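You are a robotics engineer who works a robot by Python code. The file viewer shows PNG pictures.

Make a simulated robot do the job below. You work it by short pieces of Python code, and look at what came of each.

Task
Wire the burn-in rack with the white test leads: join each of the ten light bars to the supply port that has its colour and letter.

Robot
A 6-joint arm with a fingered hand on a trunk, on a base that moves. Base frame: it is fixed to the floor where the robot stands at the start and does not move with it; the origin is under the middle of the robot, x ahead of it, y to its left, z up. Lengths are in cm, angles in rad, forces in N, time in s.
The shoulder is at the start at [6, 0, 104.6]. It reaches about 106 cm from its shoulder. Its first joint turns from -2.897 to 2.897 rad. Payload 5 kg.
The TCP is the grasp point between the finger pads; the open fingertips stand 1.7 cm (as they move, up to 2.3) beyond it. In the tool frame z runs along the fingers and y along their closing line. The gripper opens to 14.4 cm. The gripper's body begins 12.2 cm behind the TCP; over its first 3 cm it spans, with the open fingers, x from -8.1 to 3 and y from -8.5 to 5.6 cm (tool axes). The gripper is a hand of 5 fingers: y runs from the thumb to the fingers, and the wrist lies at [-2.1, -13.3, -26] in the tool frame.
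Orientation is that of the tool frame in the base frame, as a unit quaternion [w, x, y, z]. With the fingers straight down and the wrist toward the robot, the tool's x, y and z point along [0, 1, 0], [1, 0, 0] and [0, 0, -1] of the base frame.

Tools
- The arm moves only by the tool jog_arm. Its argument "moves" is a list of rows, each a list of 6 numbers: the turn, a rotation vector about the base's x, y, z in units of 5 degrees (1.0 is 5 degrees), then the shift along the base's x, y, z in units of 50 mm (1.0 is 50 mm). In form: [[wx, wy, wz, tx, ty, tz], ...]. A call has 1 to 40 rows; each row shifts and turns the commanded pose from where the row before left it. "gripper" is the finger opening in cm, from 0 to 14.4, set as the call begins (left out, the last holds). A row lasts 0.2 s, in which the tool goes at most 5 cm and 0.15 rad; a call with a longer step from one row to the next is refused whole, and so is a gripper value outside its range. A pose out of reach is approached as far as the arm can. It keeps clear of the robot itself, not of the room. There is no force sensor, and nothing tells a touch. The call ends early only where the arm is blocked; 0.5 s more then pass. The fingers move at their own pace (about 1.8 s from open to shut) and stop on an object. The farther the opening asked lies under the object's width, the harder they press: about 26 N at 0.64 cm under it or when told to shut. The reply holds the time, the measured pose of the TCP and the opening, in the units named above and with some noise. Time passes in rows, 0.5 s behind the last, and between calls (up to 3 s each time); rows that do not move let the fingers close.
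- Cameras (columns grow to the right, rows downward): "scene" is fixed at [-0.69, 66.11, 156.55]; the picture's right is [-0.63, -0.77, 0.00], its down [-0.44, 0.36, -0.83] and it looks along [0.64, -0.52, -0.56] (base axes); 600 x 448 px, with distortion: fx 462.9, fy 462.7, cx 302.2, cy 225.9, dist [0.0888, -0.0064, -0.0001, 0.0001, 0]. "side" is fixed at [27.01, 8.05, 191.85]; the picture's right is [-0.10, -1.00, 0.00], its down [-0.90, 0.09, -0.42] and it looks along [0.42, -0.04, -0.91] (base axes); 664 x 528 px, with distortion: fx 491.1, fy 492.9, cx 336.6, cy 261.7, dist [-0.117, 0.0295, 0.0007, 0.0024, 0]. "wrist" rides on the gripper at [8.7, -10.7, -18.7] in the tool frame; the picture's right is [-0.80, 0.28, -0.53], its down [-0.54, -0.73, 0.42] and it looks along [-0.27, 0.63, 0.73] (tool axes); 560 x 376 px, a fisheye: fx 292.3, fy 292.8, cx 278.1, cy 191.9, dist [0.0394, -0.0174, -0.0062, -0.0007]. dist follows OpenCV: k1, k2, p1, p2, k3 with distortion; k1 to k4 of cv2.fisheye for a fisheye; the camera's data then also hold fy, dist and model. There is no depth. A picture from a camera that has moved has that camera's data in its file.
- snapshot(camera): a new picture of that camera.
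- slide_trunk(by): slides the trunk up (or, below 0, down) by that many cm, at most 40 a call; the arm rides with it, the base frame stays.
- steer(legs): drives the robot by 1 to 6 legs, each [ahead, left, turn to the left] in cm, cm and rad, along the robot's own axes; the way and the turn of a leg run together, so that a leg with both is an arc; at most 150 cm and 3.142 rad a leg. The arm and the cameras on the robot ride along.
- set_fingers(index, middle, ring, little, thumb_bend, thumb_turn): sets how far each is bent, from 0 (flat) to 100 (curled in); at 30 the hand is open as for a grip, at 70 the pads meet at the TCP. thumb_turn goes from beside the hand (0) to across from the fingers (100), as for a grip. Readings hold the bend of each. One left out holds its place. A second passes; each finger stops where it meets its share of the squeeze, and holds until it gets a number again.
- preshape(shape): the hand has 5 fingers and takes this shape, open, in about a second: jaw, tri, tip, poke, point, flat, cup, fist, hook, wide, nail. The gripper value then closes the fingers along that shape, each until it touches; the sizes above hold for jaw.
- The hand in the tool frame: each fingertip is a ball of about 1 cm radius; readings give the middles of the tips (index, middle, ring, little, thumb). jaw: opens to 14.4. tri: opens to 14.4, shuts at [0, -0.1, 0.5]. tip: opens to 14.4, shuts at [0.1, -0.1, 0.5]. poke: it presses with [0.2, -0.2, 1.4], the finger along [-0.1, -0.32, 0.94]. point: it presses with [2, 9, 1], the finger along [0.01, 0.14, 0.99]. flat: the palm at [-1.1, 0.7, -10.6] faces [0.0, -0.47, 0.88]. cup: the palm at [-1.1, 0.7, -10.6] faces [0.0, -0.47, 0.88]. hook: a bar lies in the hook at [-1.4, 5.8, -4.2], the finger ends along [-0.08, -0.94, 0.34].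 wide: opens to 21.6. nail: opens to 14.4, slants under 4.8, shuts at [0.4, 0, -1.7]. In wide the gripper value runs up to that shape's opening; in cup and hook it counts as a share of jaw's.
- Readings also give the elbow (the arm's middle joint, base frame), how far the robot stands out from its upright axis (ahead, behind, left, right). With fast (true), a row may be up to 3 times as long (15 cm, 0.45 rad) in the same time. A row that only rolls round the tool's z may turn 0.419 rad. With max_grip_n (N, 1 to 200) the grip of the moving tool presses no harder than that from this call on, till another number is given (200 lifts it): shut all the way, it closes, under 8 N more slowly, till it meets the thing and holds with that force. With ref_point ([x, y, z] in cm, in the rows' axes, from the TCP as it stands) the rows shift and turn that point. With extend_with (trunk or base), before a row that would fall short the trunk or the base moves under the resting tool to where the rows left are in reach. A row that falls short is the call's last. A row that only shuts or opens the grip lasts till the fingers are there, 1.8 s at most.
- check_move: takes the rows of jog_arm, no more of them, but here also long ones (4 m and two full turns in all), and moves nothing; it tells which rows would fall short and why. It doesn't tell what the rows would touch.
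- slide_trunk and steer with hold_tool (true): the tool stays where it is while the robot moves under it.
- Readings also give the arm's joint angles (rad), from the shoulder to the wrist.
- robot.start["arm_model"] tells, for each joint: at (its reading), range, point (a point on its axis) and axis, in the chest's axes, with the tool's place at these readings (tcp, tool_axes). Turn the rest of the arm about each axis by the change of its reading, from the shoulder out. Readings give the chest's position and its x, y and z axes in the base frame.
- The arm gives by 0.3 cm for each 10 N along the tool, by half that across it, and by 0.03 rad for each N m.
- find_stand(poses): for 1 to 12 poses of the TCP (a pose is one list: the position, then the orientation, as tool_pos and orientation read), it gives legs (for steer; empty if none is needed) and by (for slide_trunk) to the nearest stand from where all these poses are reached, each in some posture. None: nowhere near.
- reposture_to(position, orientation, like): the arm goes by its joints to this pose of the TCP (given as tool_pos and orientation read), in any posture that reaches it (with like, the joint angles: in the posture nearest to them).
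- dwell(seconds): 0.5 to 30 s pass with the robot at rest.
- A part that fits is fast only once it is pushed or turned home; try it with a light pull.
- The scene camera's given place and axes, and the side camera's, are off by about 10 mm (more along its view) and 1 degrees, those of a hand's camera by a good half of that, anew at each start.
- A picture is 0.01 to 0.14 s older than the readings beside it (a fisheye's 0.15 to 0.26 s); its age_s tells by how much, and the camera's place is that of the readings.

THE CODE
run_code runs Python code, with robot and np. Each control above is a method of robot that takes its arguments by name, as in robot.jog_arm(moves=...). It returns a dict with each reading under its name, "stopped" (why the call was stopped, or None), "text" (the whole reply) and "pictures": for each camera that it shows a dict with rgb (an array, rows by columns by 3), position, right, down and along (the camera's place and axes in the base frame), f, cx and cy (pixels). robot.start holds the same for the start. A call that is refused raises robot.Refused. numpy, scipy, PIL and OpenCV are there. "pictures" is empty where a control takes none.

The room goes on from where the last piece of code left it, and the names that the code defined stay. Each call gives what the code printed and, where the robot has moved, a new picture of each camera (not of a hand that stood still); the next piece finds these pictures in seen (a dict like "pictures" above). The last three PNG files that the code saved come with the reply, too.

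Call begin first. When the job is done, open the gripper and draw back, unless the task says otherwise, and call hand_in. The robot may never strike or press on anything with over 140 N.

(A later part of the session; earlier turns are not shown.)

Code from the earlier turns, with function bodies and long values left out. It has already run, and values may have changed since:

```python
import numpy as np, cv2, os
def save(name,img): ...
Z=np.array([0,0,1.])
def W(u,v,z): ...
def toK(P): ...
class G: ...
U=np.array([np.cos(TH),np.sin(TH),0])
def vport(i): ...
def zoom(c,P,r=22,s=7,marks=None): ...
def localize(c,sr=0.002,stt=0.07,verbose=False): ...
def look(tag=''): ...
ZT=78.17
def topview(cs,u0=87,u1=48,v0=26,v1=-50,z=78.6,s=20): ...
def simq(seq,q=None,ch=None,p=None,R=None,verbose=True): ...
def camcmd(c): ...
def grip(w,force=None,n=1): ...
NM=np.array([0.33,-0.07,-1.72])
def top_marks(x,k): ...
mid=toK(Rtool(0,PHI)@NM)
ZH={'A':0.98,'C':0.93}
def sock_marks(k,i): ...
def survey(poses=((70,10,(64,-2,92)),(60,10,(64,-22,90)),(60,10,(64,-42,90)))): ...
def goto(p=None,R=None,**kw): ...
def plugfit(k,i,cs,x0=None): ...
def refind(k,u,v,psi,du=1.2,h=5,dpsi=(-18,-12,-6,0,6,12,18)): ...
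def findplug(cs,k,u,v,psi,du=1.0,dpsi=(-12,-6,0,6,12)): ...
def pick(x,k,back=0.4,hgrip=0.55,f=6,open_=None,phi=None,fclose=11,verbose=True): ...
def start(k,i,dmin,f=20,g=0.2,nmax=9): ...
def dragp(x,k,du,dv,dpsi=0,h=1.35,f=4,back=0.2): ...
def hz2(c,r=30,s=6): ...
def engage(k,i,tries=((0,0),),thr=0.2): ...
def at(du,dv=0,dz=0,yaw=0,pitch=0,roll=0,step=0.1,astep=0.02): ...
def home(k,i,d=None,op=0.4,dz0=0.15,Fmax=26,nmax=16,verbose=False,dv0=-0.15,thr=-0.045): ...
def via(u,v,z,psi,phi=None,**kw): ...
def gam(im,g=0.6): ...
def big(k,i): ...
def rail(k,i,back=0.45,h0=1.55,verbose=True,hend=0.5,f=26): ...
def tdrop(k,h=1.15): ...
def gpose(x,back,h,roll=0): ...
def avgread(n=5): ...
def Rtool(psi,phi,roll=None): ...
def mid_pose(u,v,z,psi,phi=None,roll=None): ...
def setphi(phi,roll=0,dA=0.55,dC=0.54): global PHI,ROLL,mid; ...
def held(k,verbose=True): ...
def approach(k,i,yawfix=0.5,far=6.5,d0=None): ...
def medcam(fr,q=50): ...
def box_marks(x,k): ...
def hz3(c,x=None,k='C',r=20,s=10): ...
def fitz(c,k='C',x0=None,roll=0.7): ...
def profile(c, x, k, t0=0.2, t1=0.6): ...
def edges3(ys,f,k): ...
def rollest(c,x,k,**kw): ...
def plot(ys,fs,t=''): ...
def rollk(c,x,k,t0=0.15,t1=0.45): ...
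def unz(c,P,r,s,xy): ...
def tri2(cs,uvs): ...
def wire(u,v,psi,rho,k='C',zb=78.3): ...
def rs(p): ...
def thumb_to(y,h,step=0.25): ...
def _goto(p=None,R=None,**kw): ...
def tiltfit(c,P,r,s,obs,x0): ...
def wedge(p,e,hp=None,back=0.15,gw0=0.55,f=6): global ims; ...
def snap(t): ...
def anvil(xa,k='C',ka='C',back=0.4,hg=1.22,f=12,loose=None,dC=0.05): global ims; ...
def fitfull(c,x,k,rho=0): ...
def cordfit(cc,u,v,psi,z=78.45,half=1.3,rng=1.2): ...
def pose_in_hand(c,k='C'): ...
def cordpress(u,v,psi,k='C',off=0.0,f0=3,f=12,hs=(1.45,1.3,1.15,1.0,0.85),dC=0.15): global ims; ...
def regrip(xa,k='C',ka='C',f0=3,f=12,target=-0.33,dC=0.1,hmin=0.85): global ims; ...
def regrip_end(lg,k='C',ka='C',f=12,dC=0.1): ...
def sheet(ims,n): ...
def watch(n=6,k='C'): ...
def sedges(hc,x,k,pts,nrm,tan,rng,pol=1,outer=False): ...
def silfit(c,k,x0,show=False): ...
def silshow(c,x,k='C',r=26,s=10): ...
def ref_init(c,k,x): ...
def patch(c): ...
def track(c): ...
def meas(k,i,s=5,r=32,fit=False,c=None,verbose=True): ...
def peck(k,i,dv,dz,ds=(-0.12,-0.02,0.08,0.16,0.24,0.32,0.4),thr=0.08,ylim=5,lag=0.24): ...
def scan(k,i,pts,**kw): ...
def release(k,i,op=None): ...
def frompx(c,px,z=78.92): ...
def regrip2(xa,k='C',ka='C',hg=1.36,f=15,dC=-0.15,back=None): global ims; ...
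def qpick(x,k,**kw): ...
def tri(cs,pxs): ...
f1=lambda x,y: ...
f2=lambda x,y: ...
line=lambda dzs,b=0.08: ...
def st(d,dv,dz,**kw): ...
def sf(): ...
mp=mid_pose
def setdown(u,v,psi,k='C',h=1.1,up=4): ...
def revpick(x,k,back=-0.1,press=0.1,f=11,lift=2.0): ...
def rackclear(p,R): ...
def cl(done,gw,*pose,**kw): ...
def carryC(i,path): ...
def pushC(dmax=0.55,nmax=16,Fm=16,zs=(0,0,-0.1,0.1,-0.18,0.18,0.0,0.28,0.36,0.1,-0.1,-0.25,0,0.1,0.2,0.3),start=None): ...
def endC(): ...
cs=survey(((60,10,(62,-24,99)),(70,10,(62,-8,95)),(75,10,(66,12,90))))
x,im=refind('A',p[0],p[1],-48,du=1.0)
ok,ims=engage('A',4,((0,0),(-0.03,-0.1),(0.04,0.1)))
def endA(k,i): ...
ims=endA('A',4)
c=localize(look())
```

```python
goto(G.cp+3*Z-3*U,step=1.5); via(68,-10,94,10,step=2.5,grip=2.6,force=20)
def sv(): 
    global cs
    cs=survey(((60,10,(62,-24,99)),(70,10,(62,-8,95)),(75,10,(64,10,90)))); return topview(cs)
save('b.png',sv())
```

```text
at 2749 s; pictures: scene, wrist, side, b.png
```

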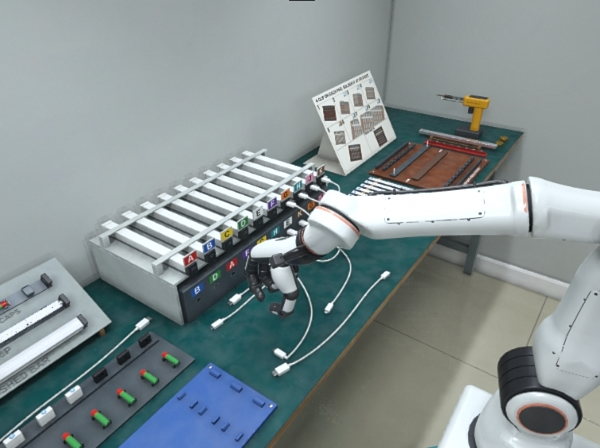

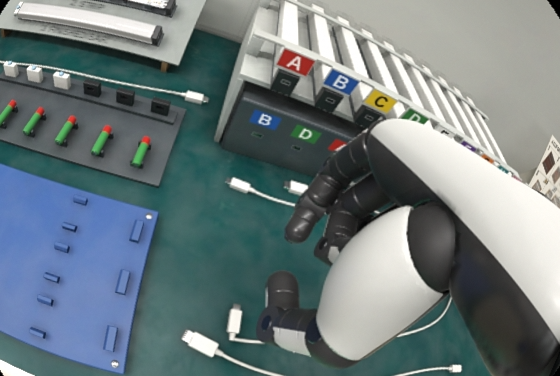

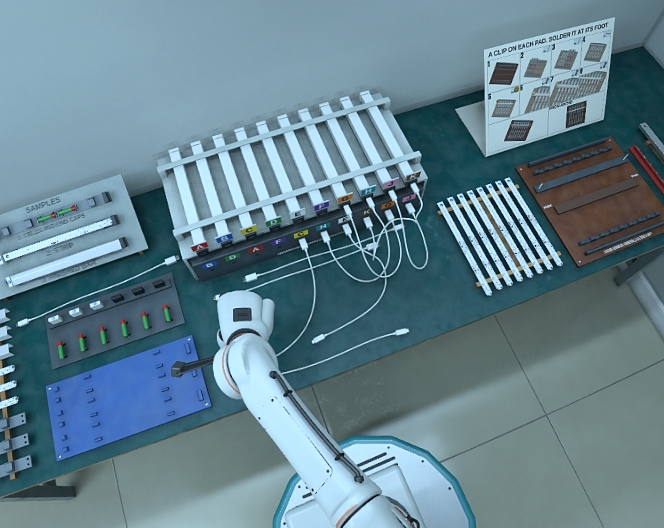

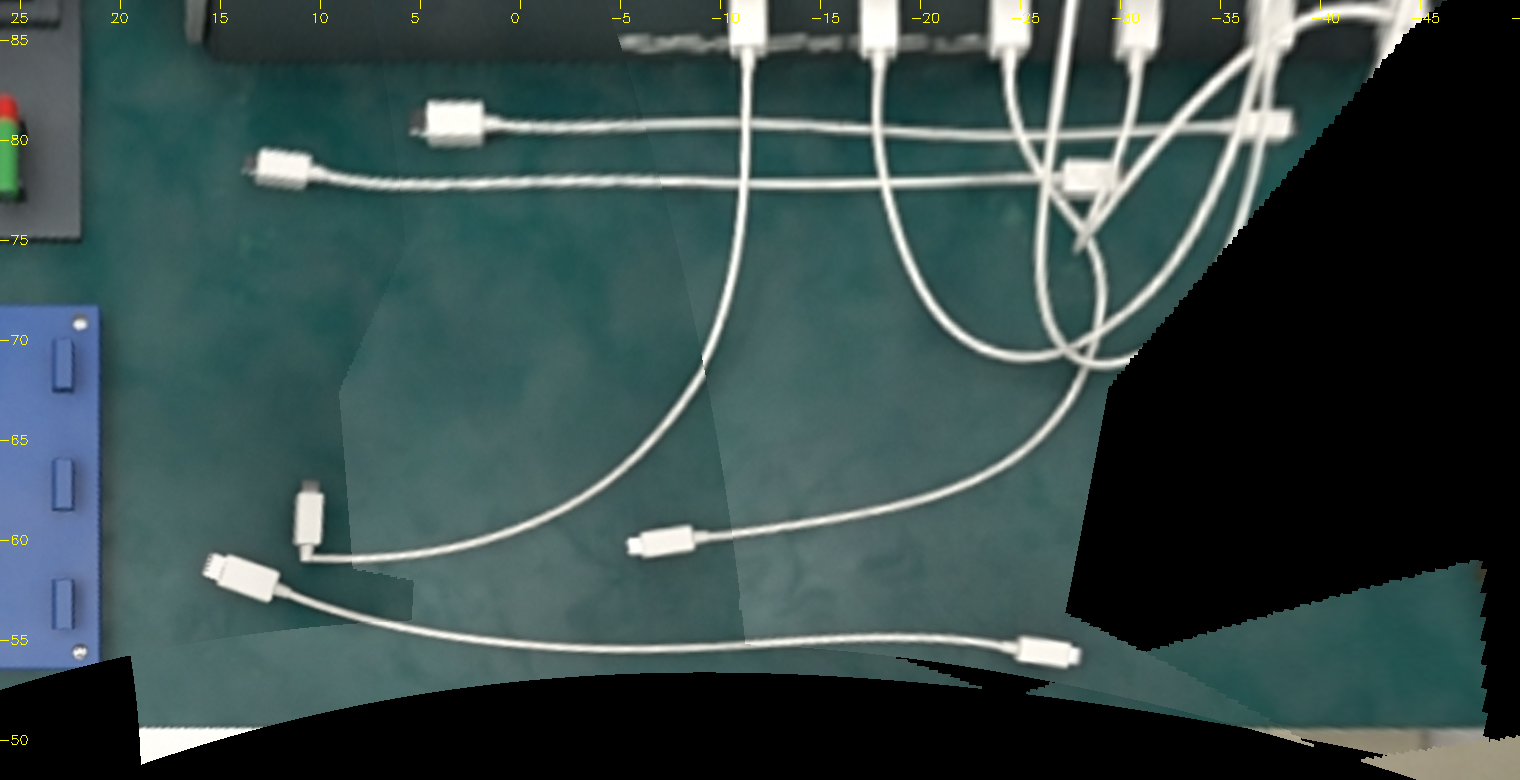

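```python
xc=findplug(cs,'C',61.3,10.5,0); x9=findplug(cs,'A',58.1,13.7,71)
print(simq([mp(62,10,85,0),mp(61.3,10.5,79.5,0),mp(64,13,79.5,45),mp(66,17,79.5,95),mp(58,13.7,83,71),mp(58,13.7,79,71)]))
via(62,10,86,0,step=2)
x,im=refind('C',xc[0],xc[1],xc[3],du=0.6,dpsi=(-4,0,4)); ims=[im]
via(x[0],x[1],ZT+4.5,x[3],grip=1.85,force=20); goto(*gpose(x,-0.2,1.7),step=1.5); goto(*gpose(x,-0.2,1.38),step=0.5); grip(0,4,5); print(G.last['grip_width'])
via(63.5,13,ZT+1.38,45,step=0.6,astep=0.06); via(65.5,17.6,ZT+1.38,97,step=0.6,astep=0.06); print(G.last['grip_width']); grip(2.15,20,2); goto(G.cp+2.5*Z,step=1.3)
xc,im=refind('C',65.5,17.5,97,du=1.3); ims.append(im); print(rollk(G.fc,xc,'C'))
save('a.png',sheet(ims,2))
```

```text
plug C [61.02 10.6  78.59 -2.59  0.2  -0.27] 88 0.24
plug A [58.04 13.62 78.66 70.67 -0.01 -0.13] 84 0.12
[62.516  9.93  83.326] [-0.668  0.04   0.     2.009 -1.278  1.583  2.261] E 0.00 marg 0.44 q6min 0.86 wrist [ 48.456  23.23  105.297]
[61.816 10.43  77.826] [-0.687  0.104  0.     2.081 -1.259  1.479  2.418] E 0.00 marg 0.48 q6min 1.48 wrist [47.756 23.73  99.797]
[64.414 13.315 77.826] [-0.497 -0.125  0.     2.334 -1.253  0.67   2.135] E 0.00 marg 0.23 q6min 0.67 wrist [45.068 12.778 99.797]
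[66.025 17.52  77.826] [-0.149  0.01   0.     2.192  0.911  0.449 -0.725] E 0.00 marg 0.22 q6min 0.17 wrist [54.001  2.354 99.797]
[58.234 14.165 81.326] [-0.33  -0.392  0.     2.467 -0.4    0.342  1.029] E 0.00 marg 0.10 q6min 0.27 wrist [ 41.081   5.201 103.297]
[58.234 14.165 77.326] [-0.33  -0.324  0.     2.524 -0.576  0.209  1.279] E 0.00 marg 0.04 q6min 0.21 wrist [41.081  5.201 99.297]
False
plug C [61.07 10.55 78.62 -3.65 -0.01  0.24] 39 0.24
0.53
0.62
plug C [65.27 17.39 78.62 94.5  -0.02  0.12] 44 0.21
(np.float64(-1.3380961533125983), np.float64(1.2291736493927328), np.float64(0.2840837673090604), np.float64(3.2147678750117654))
at 2769 s; pictures: scene, wrist, side, a.png
```

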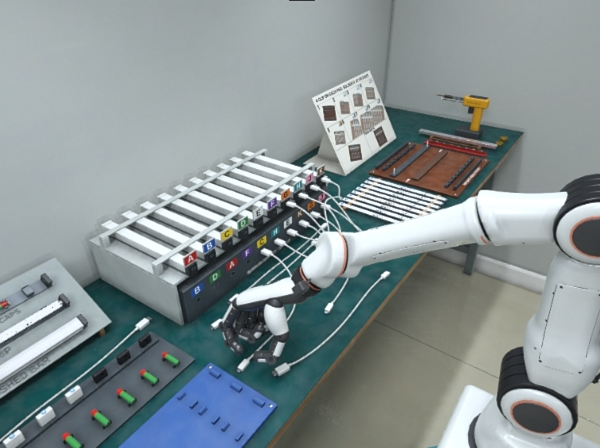

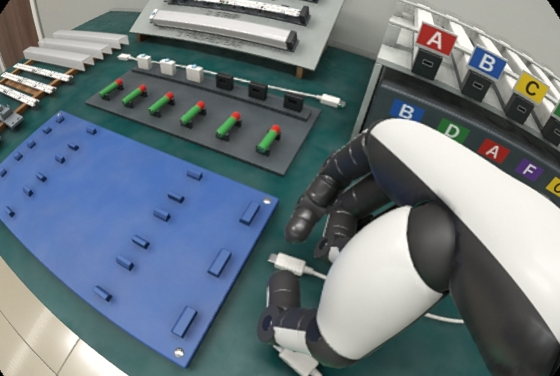

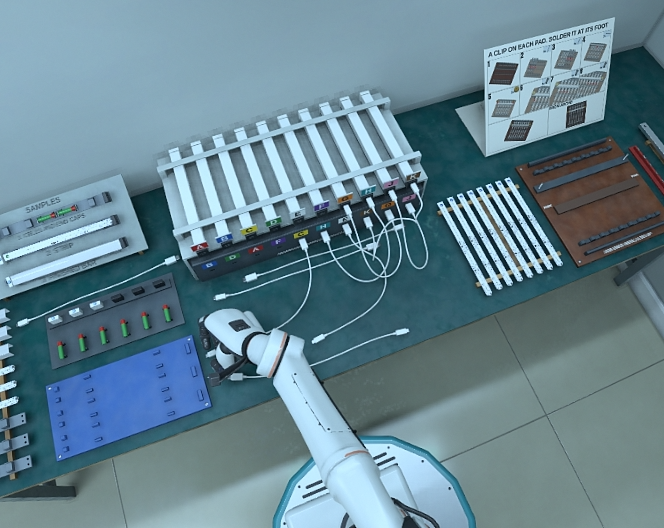

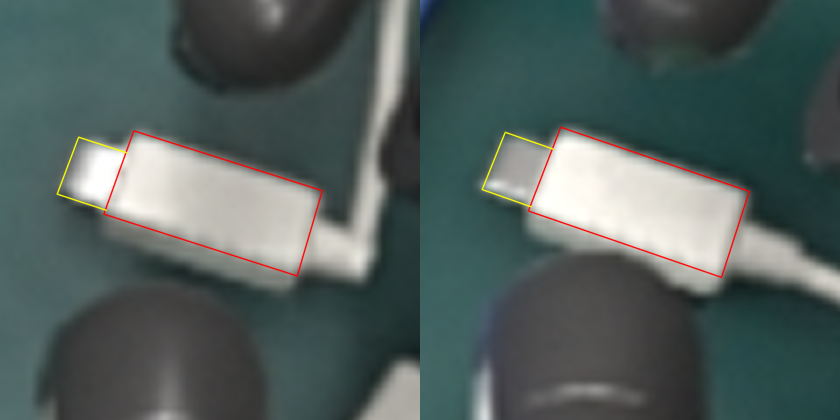

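```python
print(simq([mp(58,13.7,83,86),mp(58,13.7,79.5,86),mp(59.3,13,79,92),mp(59.3,13,82,92),mp(64,6,83,70),mp(70,-2,84,30),mp(74.5,-5.9,83.8,-3)]))
x=x9.copy(); x[3]=84
y=dragp(x,'A',1.0,-0.3,10,h=1.4,back=0.0)
x,im=refind('A',y[0],y[1],y[3],du=1.0); ims=[im]; print(rollk(G.fc,x,'A'))
save('a.png',sheet(ims,2))
```

```text
[58.106 14.21  81.326] [-0.168 -0.339  0.     2.429  0.544  0.407 -0.207] E 0.00 marg 0.14 q6min 0.41 wrist [ 43.857   1.112 103.297]
[58.106 14.21  77.826] [-0.168 -0.281  0.     2.477  0.796  0.316 -0.423] E 0.00 marg 0.09 q6min 0.32 wrist [43.857  1.112 99.797]
[59.352 13.518 77.326] [-0.087 -0.199  0.     2.421  0.959  0.445 -0.781] E 0.00 marg 0.12 q6min 0.38 wrist [46.551 -0.998 99.297]
[59.352 13.518 80.326] [-0.087 -0.25   0.     2.382  0.772  0.503 -0.609] E 0.00 marg 0.18 q6min 0.50 wrist [ 46.551  -0.998 102.297]
[64.242  6.461 81.326] [-0.049 -0.257  0.     2.361  0.293  0.313  0.19 ] E 0.00 marg 0.18 q6min 0.31 wrist [ 46.935  -2.203 103.297]
[70.482 -1.803 82.326] [-0.171 -0.114  0.     2.202 -1.098  0.694  1.893] E 0.00 marg 0.21 q6min 0.29 wrist [ 51.655   2.685 104.297]
[75.012 -5.997 82.126] [-0.24   0.182  0.     1.87  -1.25   1.262  2.15 ] E 0.00 marg 0.40 q6min 0.79 wrist [ 61.667   8.021 104.097]
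True
drag gw 1.02 1.01
plug A [58.62 13.48 78.67 82.32 -0.01  0.01] 40 0.11
(np.float64(-4.253474727092591), np.float64(1.5795666943675852), np.float64(0.3165126544622745), np.float64(1.721329131970294))
at 2779 s; pictures: scene, wrist, side, a.png
```

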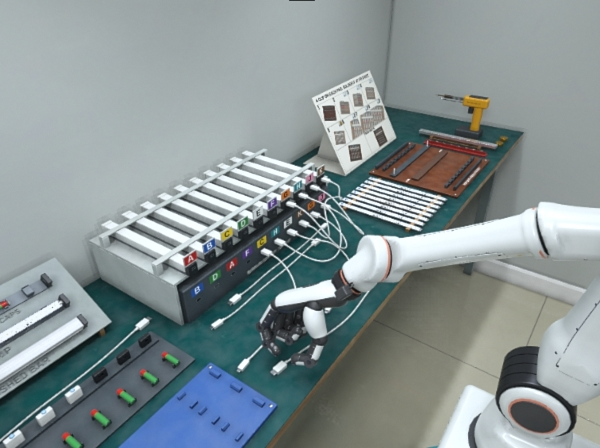

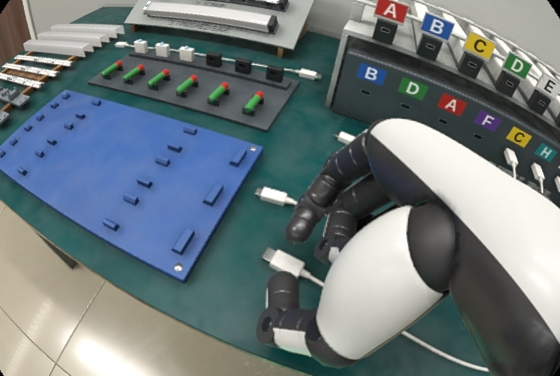

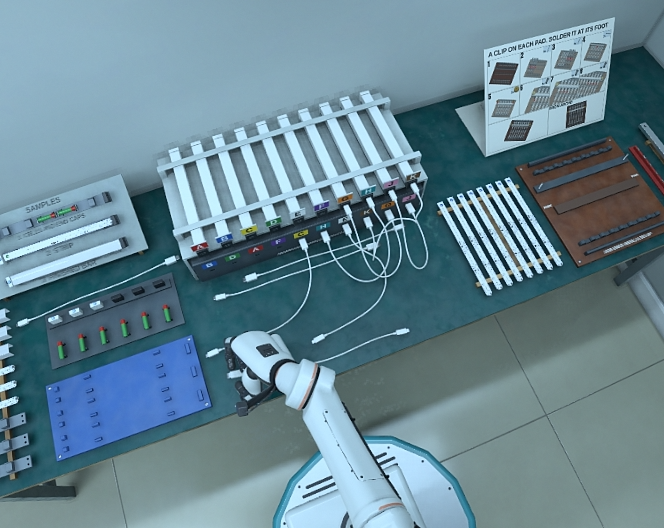

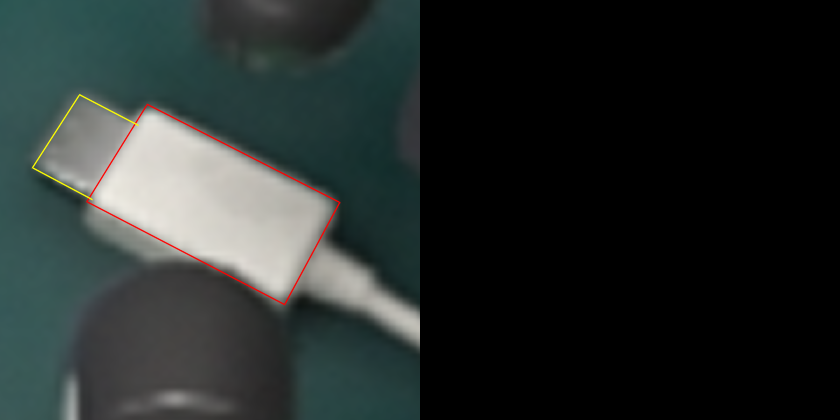

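```python
ims=pick(x,'A',back=0.5,f=9)
for p in [(61,10,86,82),(66,4,89,62),(71,-3,87.5,25),(74.5,-5.9,83.8,-1)]:
    via(*p,step=1.8,astep=0.1); c=held('A')
ims.append(hz2(c))
G.cur=('A',3); G.ref=None
im=approach('A',3,far=5.5); ims+=big('A',3)
save('a.png',sheet(ims,3))
```

```text
refit [ 0.1   0.02 -0.    0.27 -0.03  0.21] 47 0.22
 down gw 1.94 h 0.92 inhand [-0.07  0.06  0.53] 40 [ 0.42  1.85 -1.54  0.41 -2.1  -1.88]
 shut gw 1.32 h 0.83 inhand [-0.05  0.02 -0.35] 31 [ 0.49  1.52 -1.66  0.47 -1.74 -1.99]
 wait gw 1.17 h 0.86 inhand [-0.03  0.04  0.15] 33 [ 0.54  1.61 -1.55  0.47 -1.74 -1.99]
 up.2 gw 1.16 h 0.87 inhand [-0.04  0.06 -0.37] 33 [ 0.38  1.52 -1.62  0.43 -1.68 -1.78]
 up.4 gw 1.11 h 1.06 inhand [-0.05  0.1   2.4 ] 34 [ 0.45  1.55 -1.56  0.25 -1.73 -1.79]
 up1.2 gw 1.14 h 1.67 inhand [-0.05  0.11  2.22] 33 [ 0.33  1.54 -1.54  0.25 -1.73 -1.79]
 lift gw 1.14 h 3.28 inhand [-0.06  0.09  2.45] 34 [ 0.43  1.54 -1.64  0.25 -1.73 -1.79]
  held gw 1.14 rel [0.5  0.02] yaw 0.7 34
  held gw 1.11 rel [ 0.51 -0.01] yaw -1.3 33
  held gw 1.04 rel [0.51 0.07] yaw -1.5 29
  held gw 0.94 rel [0.51 0.06] yaw -1.6 28
inhand [ 0.55  0.24 -0.55 -3.81 -0.02 -0.2 ] 19 0.13 gw 0.83
vo 176 off [-0.11  0.07 -0.  ] [-0.13  0.1  -0.06]
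 cmd [-0.5 -0.   0. ] give [ 0.03 -0.01  0.02] 176 | gw 0.83 [ 0.56  0.24 -4.15] 0.15 | tip [-0.57  0.05  0.02]
at 2804 s; pictures: scene, wrist, side, a.png
```

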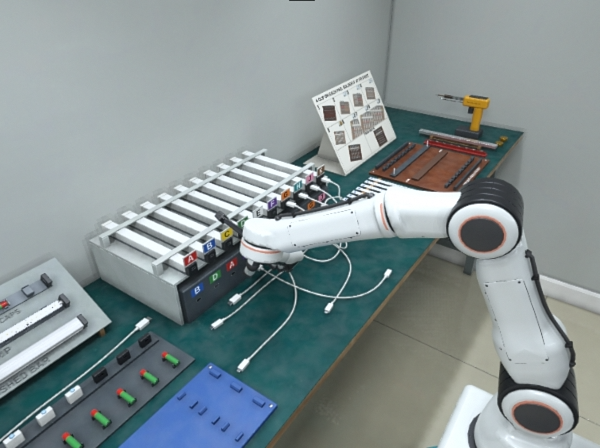

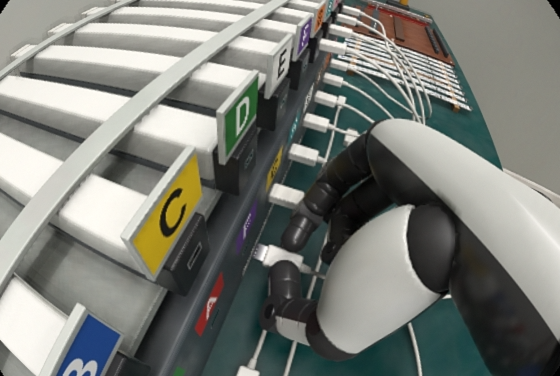

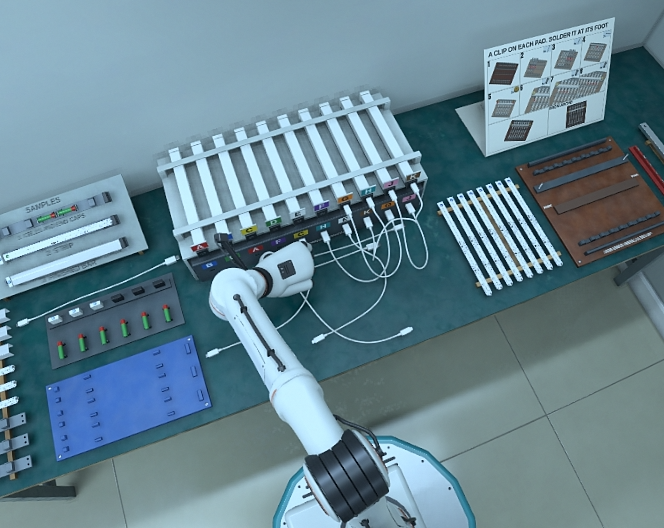

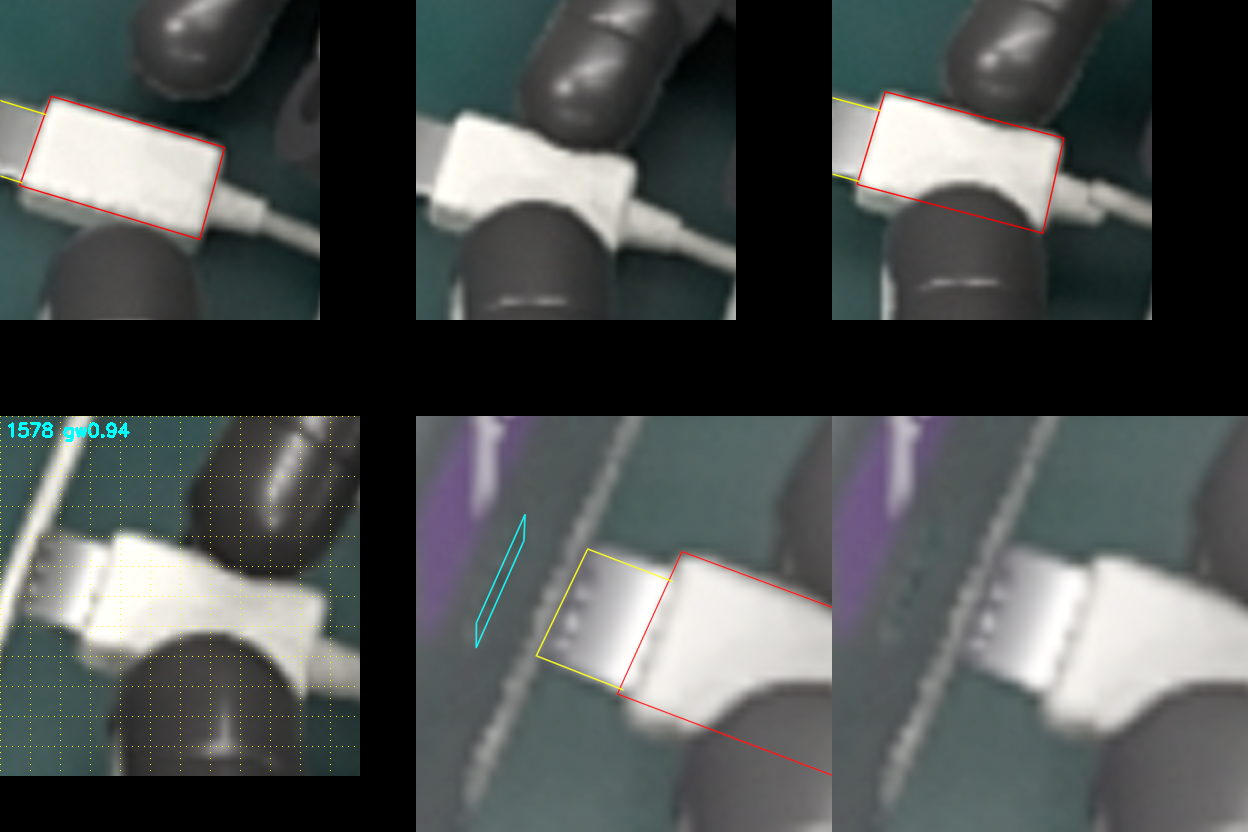

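```python
goto(G.cp-3.5*U,step=1.2); via(74,-2,82.5,15,step=1.5)
setdown(72.5,0.5,28,k='A',h=1.25)
x,im=refind('A',73,0.8,28,du=1.2); ims=[im]; print(rollk(G.fc,x,'A'))
save('a.png',sheet(ims+[zoom(G.fc,W(*x[:3]),30,7)],2))
```

```text
plug A [73.07  0.59 78.67 23.27  0.05  0.07] 47 0.11
(np.float64(-4.220917824139555), np.float64(1.595412440545516), np.float64(0.34910267061183253), np.float64(1.7530200372536544))
at 2814 s; pictures: scene, wrist, side, a.png
```

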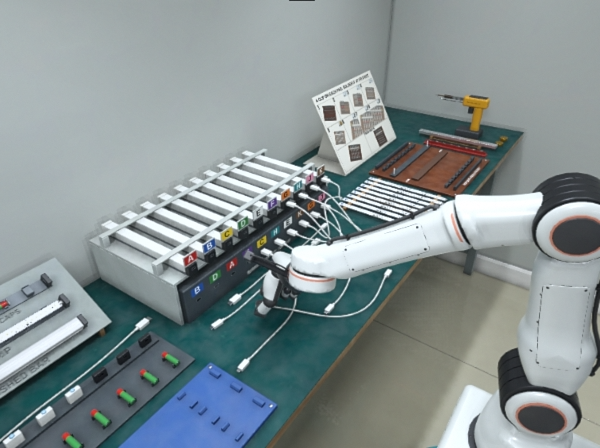

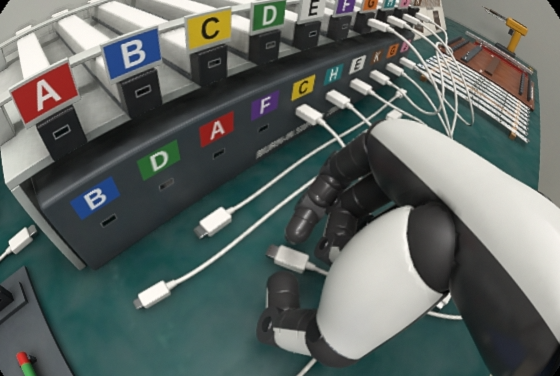

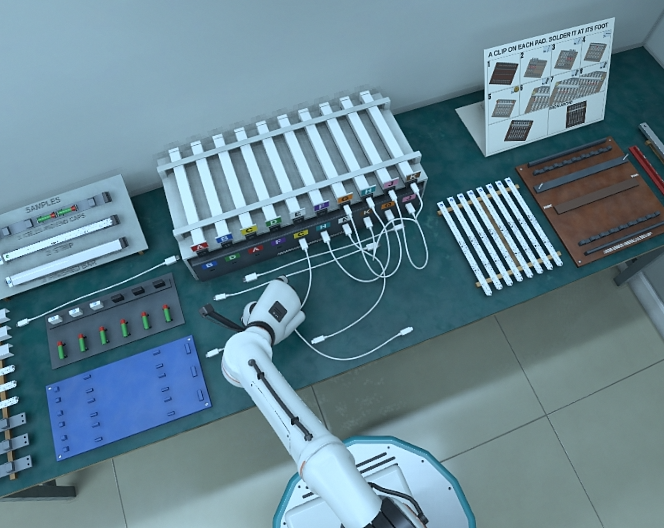

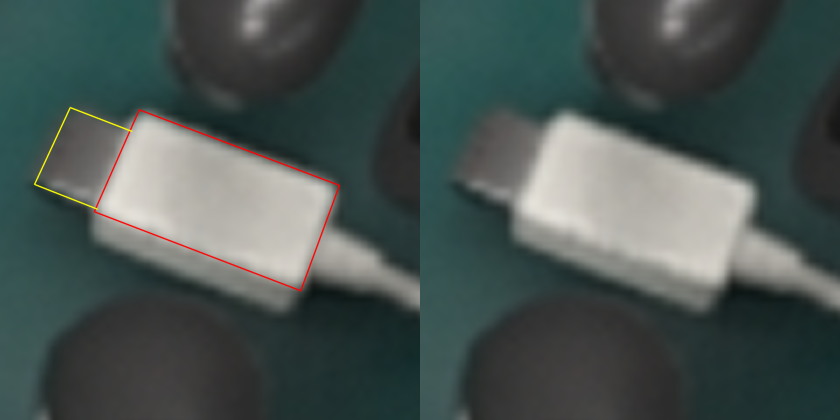

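```python
def doA(i,x,f=7,back=0.5,mids=(),tries=((0,-0.05),(-0.04,-0.14),(0.05,0.08))):
    ims=pick(x,'A',back=back,f=f,verbose=False)[2:]; print('picked gw',G.last['grip_width'],(G.xi[:2]-mid[:2]).round(2),G.xi[3].round(1))
    for p in list(mids)+[(75.3,vport(i),83.7,-1)]: via(*p,step=1.8,astep=0.1)
    c=held('A'); G.cur=('A',i); G.ref=None
    approach('A',i,far=4.5); ims+=big('A',i)[1:]; ok=False
    if G.m['x'][1]-mid[1]<0.16 and abs(G.m['x'][3])<5 and G.last['grip_width']>0.93:
        G.log=[]; G.verb=False; ok,b=engage('A',i,tries); ims+=[gam(a) for a in b]
        if ok: d,b=start('A',i,0.45); ims+=[gam(a) for a in b]; ok=d>0.39
    save('a.png',sheet(ims,4)); return ok
ok=doA(3,x); print(ok)
```

```text
refit [ 0.06  0.15 -0.   -0.15  0.01  0.28] 38 0.17
picked gw 1.22 [ 0.55 -0.05] 1.5
  held gw 1.24 rel [ 0.54 -0.1 ] yaw 2.0 29
inhand [ 0.55 -0.03 -0.55  2.73  0.02  0.18] 29 0.32 gw 1.17
vo 161 off [-0.23  0.06  0.01] [-0.17  0.04  0.03]
 cmd [-0.5 -0.   0. ] give [-0.01  0.07 -0.06] 161 | gw 1.15 [ 0.6  -0.03  1.3 ] 0.29 | tip [-0.7   0.07 -0.05]
try 0 -0.05
 cmd [-0.4   0.   -0.05] give [0.13 0.05 0.07] 154 | gw 1.15 [ 0.6  -0.03  1.3 ] 0.24 | tip [-0.26  0.02  0.05]
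 cmd [-0.3  -0.   -0.05] give [0.15 0.06 0.13] 152 | gw 1.15 [ 0.6  -0.03  1.34] 0.25 | tip [-0.24  0.01  0.04]
 cmd [-0.25  0.   -0.05] give [ 0.06 -0.    0.06] 148 | gw 1.15 [ 0.6  -0.03  1.23] 0.26 | tip [-0.32 -0.06 -0.09]
 cmd [-0.22  0.   -0.05] give [-0.01 -0.05  0.02] 155 | gw 1.15 [ 0.6  -0.03  1.15] 0.28 | tip [-0.3  -0.07 -0.1 ]
 cmd [-0.05  0.   -0.05] give [ 0.05 -0.06  0.06] 145 | gw 1.15 [ 0.81 -0.02  0.59] 0.21 | tip [ 0.19 -0.06 -0.03]
 cmd [ 0.07 -0.   -0.05] give [ 0.   -0.01  0.05] 142 | gw 1.14 [ 0.6  -0.05  0.1 ] 0.28 | tip [ 0.04 -0.04 -0.04]
 cmd [ 0.16 -0.   -0.05] give [0.03 0.09 0.06] 133 | gw 1.2 [ 0.55 -0.07 -0.84] 0.34 | tip [ 0.11 -0.01 -0.02]
 cmd [ 0.25 -0.   -0.09] give [-0.01  0.03  0.04] 132 | gw 1.25 [ 0.71 -0.06 -0.81] 0.16 | tip [ 0.33 -0.05 -0.08]
depths [0.2, 0.26, 0.29, 0.3, 0.36, 0.41, 0.42, 0.43, 0.49]
True
at 2845 s; pictures: scene, wrist, side, a.png
```

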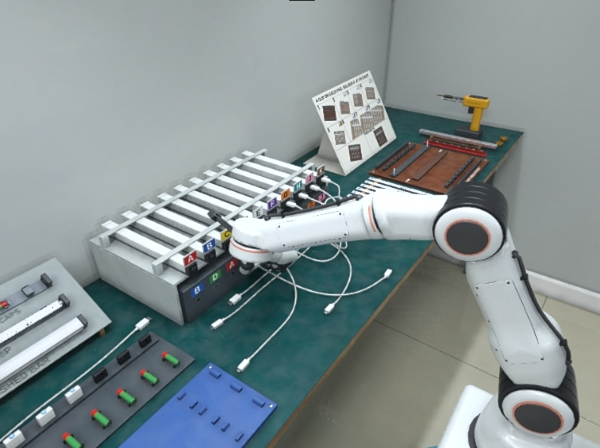

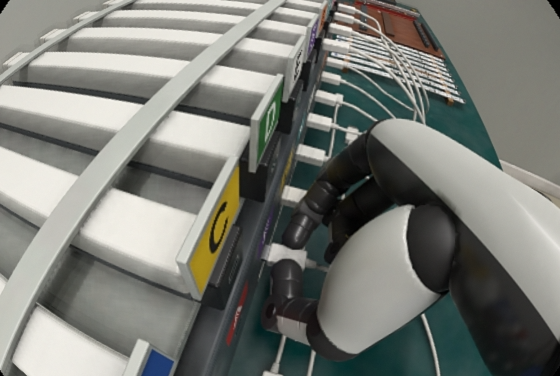

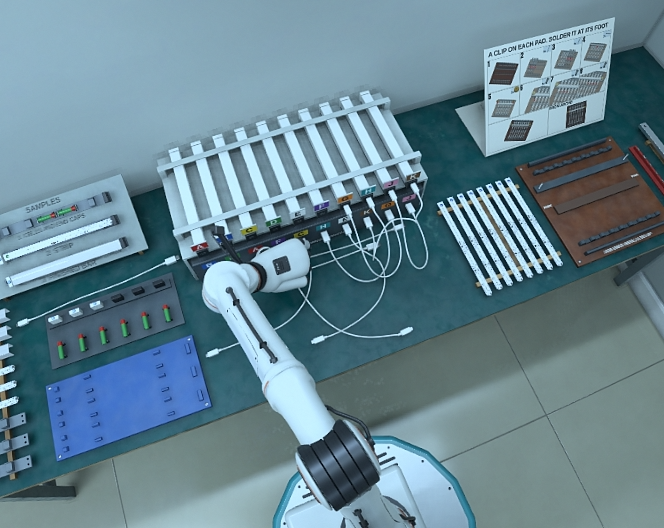

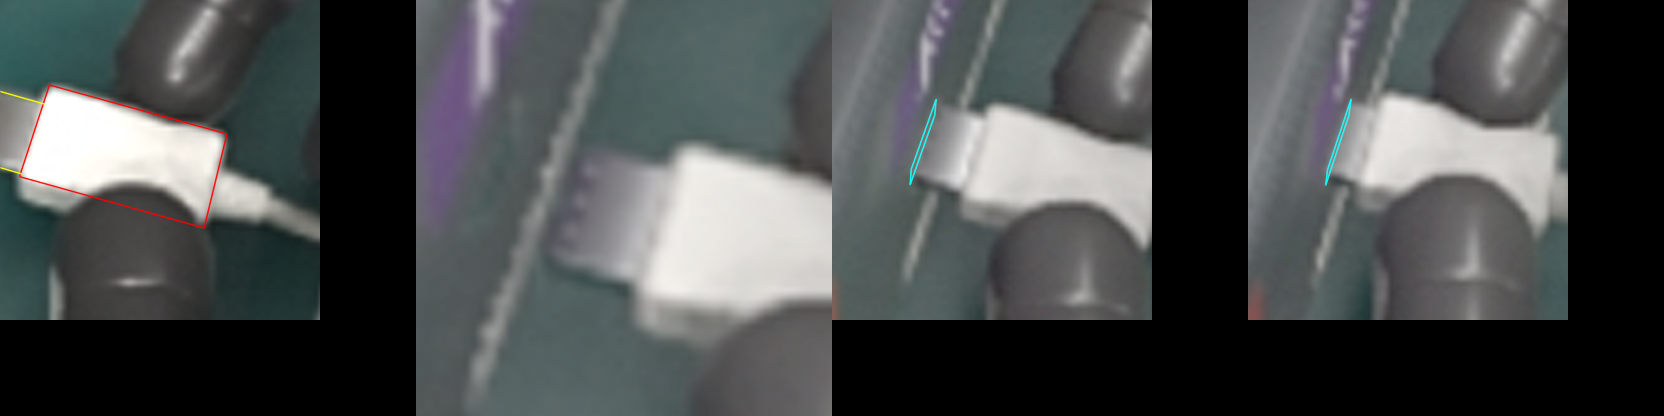

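```python
def nb(js):
    c=localize(look()); ims=[]
    for j in js:
        y,d,n,mad=plugfit('A',j,[c]); print(j,d.round(2),n,mad); ims.append(zoom(c,W(*y[:3]),26,6,top_marks(y,'A')[:1]+sock_marks('A',j)))
    return ims
ims=endA('A',3); ims+=nb((4,5))
save('a.png',sheet(ims,5))
goto(G.cp+3*Z-3*U,step=1.5); via(68,-6,94,10,step=2.5,grip=2.6,force=20); save('b.png',sv())
```

```text
released A 3 [-0.43  0.02 -0.01  0.25 -0.73  1.18] 45 0.19 loc 39
 gw 0.41 mid [-4.42 -0.24  0.11] off [-0.07  0.08  0.03] F [0. 0. 0.] plug [-0.42 -0.06  1.58 -0.77] 44
home [(7, -0.42, 1), (14, -0.43, 1), (21, -0.42, 1), (28, -0.42, 0), (29, -0.41, 0), (21, -0.06, 1), (28, -0.05, 2), (24, -0.05, 2), (21, -0.04, 1), (26, -0.03, -1)]
 gw 1.08 mid [-4.87 -0.14  2.49] off [-0.05  0.09  0.01] F [0. 0. 0.] plug [-0.04  0.07 -0.53  1.72] 48
HOMED A 3 [-0.04  0.07 -0.53  1.72]
4 [-0.03 -0.02 -0.    0.79  0.22  1.35] 48 0.2
5 [-0.04  0.01 -0.    0.49  0.49  0.72] 47 0.09
at 2872 s; pictures: scene, wrist, side, a.png, b.png
```

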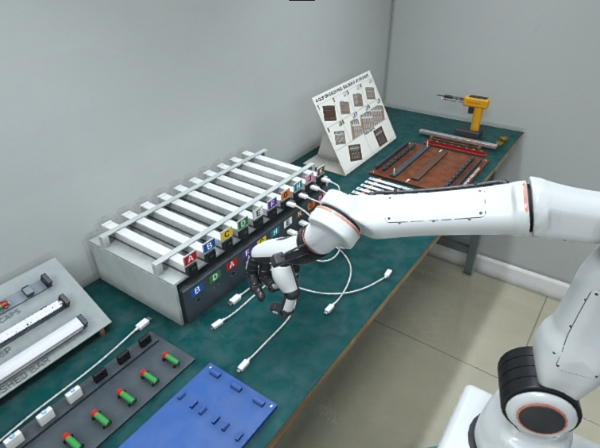

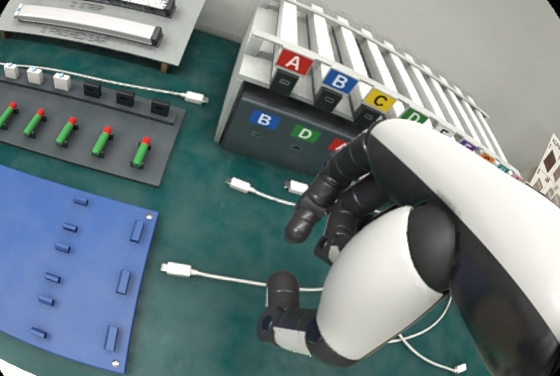

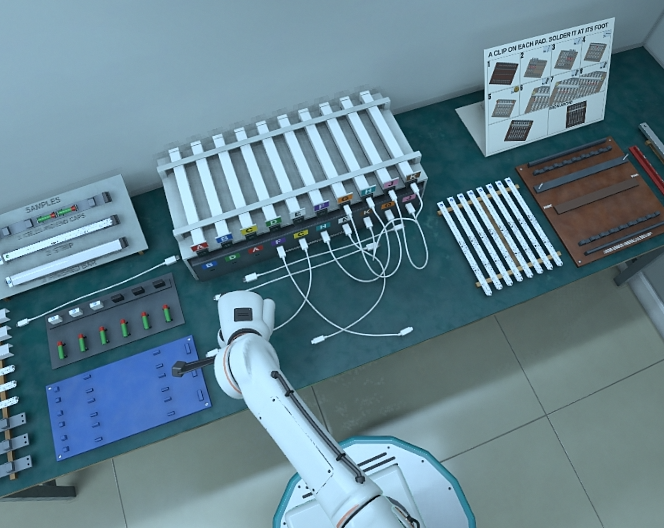

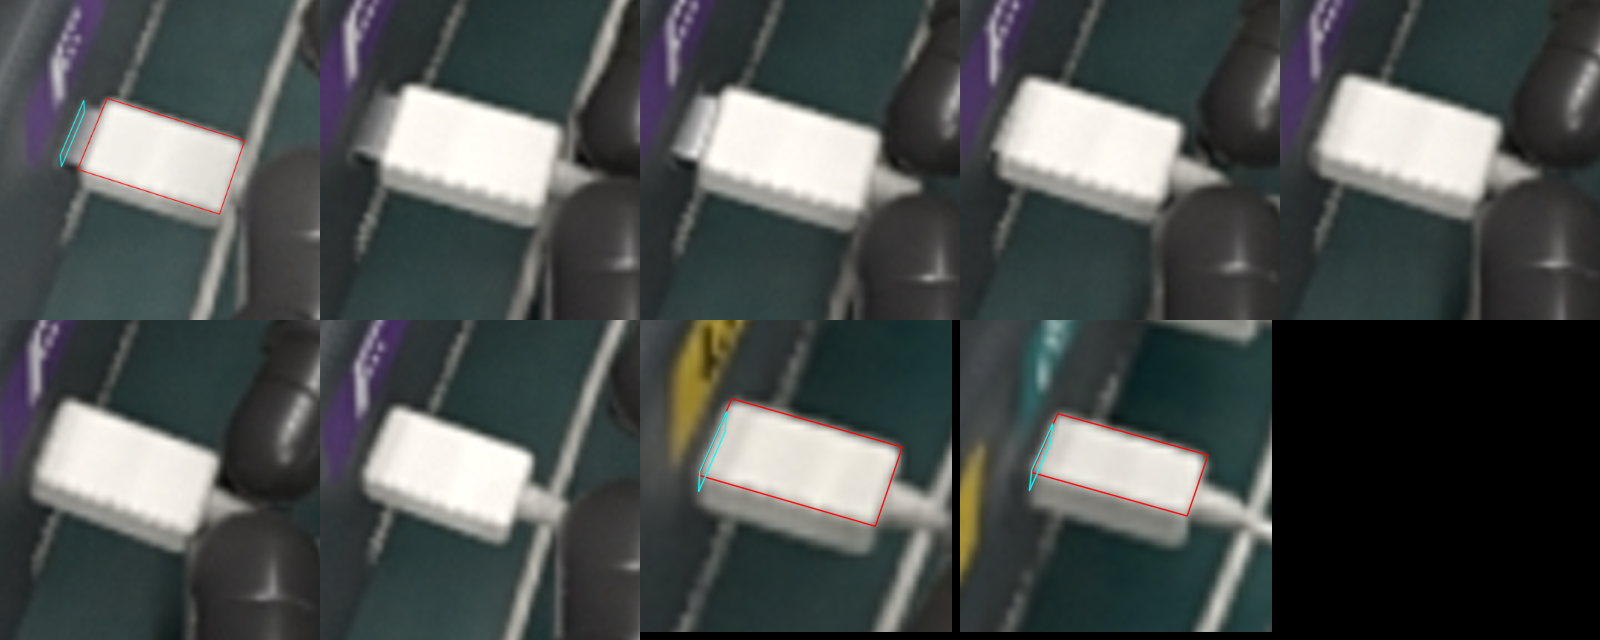

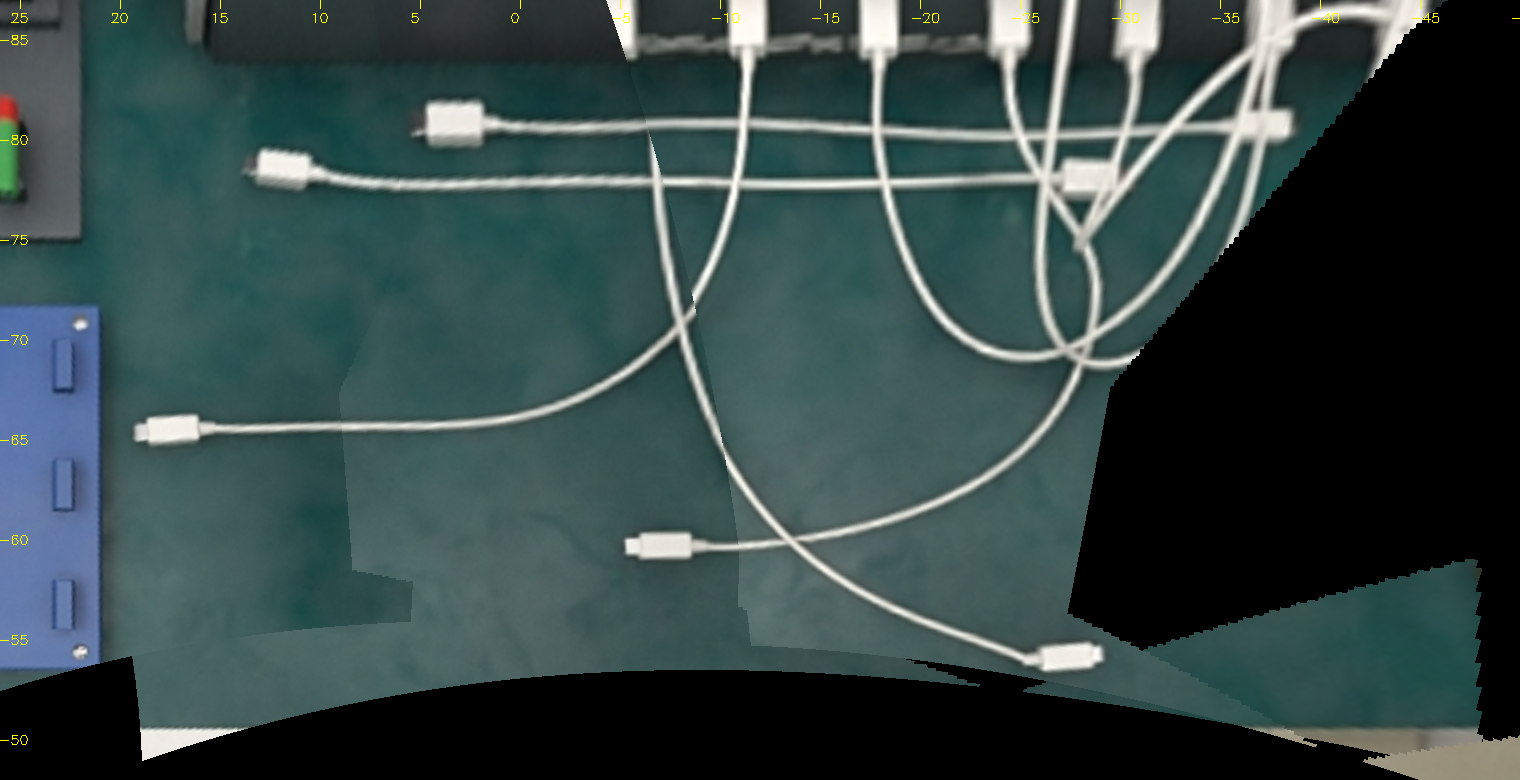

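```python
xf=findplug(cs,'C',54.2,-27.5,-82); xe=findplug(cs,'C',59.7,-7.3,89)
via(64,-5,90,40,step=2.5); via(62,-18,89,-30,step=2.5); via(56,-26,85,-82,step=2.5)
x,im=refind('C',xf[0],xf[1],xf[3],du=0.7,dpsi=(-6,-3,0,3,6)); print(rollk(G.fc,x,'C'))
c=qpick(x,'C',back=0.35,lift=2.2)
via(55,-17,ZT+3.4,-100,step=1.3,astep=0.08); c=held('C')
via(58,-8,ZT+3.3,-95,step=1.3,astep=0.08); c=held('C')
save('a.png',sheet([im,hz3(c)],2))
```

```text
plug C [ 54.16 -27.26  78.62 -85.46   0.04   0.03] 43 0.15
plug C [59.69 -7.2  78.62 90.31 -0.07  0.07] 81 0.16
plug C [ 54.25 -27.44  78.62 -85.58  -0.01   0.25] 47 0.24
(np.float64(-0.2735951417245239), np.float64(1.2282619411864122), np.float64(0.30407157241782745), np.float64(2.287863111707955))
e [-0.04  0.01 -0.02] refit [ 0.03  0.1  -0.   -0.2  -0.    0.16] 36 0.21
  held gw 0.54 rel [0.51 0.3 ] yaw 2.2 24
  held gw 0.54 rel [0.52 0.28] yaw 1.4 23
  held gw 0.54 rel [0.52 0.28] yaw 0.8 22
at 2893 s; pictures: scene, wrist, side, a.png
```

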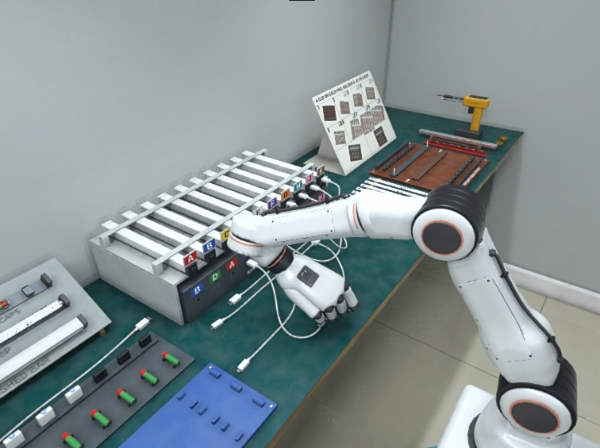

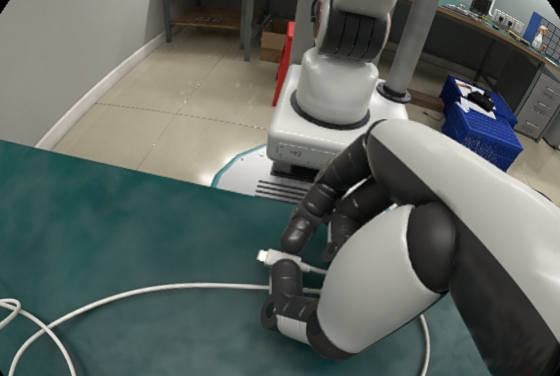

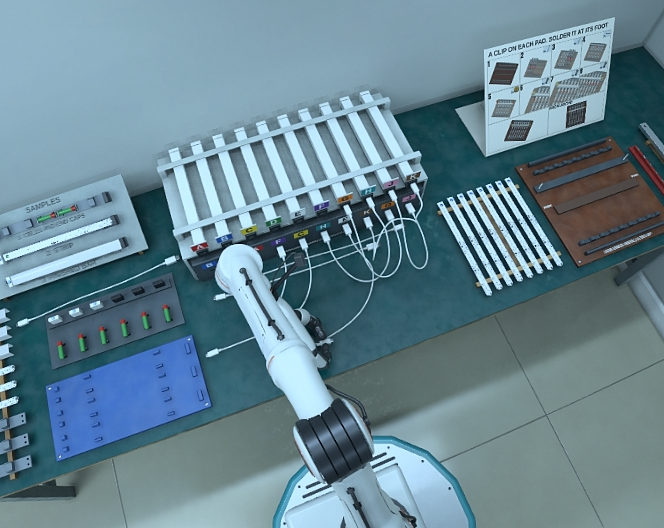

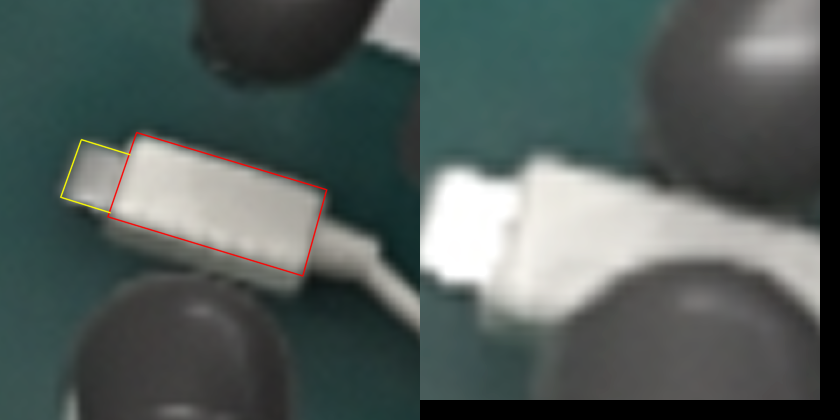

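```python
xa=xe.copy(); xa[3]-=180; xa[4:]=0
r=regrip2(xa,hg=1.27)
print(G.y0, ZH['C']-mid[2], G.xa)
save('b.png',hz3(look()))
```

```text
held gw 0.54 rel [0.53 0.29] yaw -0.2 22
anvil refit [ 0.29 -0.15 -0.    8.61 -0.    0.  ] 15 0.11 e [0.14 0.14 0.03]
Traceback (most recent call last):
  File "code315", line 2, in <module>
    r=regrip2(xa,hg=1.27)
RuntimeError: anvil not found
at 2896 s; pictures: scene, wrist, side, a.png
```

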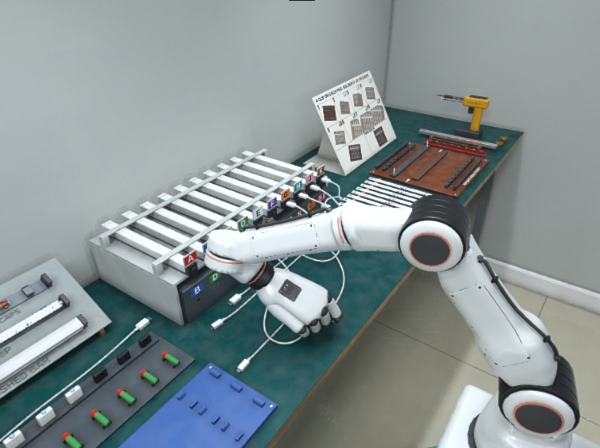

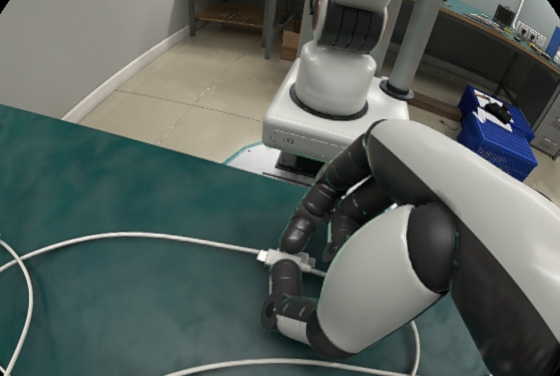

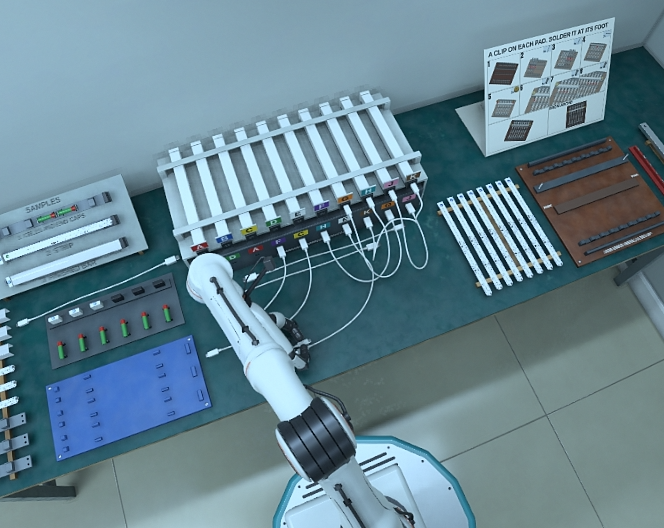

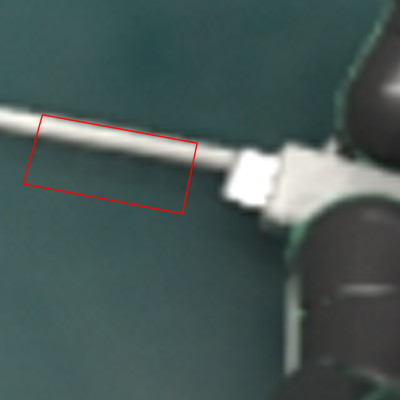

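```python
c=camcmd(look()); p=frompx(c,(296,263)); print(p, toK(G.cp+G.cR@NM))
via(p[0],p[1]+4.8,ZT+3.2,-92,step=1.2); robot.dwell(seconds=0.5); c=held('C'); cc=camcmd(c)
xa=findplug([cc],'C',p[0],p[1],-94,du=1.3); save('a.png',zoom(cc,W(*xa[:3]),40,6,top_marks(xa,'C')))
```

```text
[59.105 -2.584 78.92 ] [59.669 -3.099 80.67 ]
  held gw 0.54 rel [0.52 0.28] yaw 0.3 23
plug C [ 58.7   -3.02  78.61 -83.17  -0.09   0.49] 47 0.26
at 2898 s; pictures: scene, wrist, side, a.png
```

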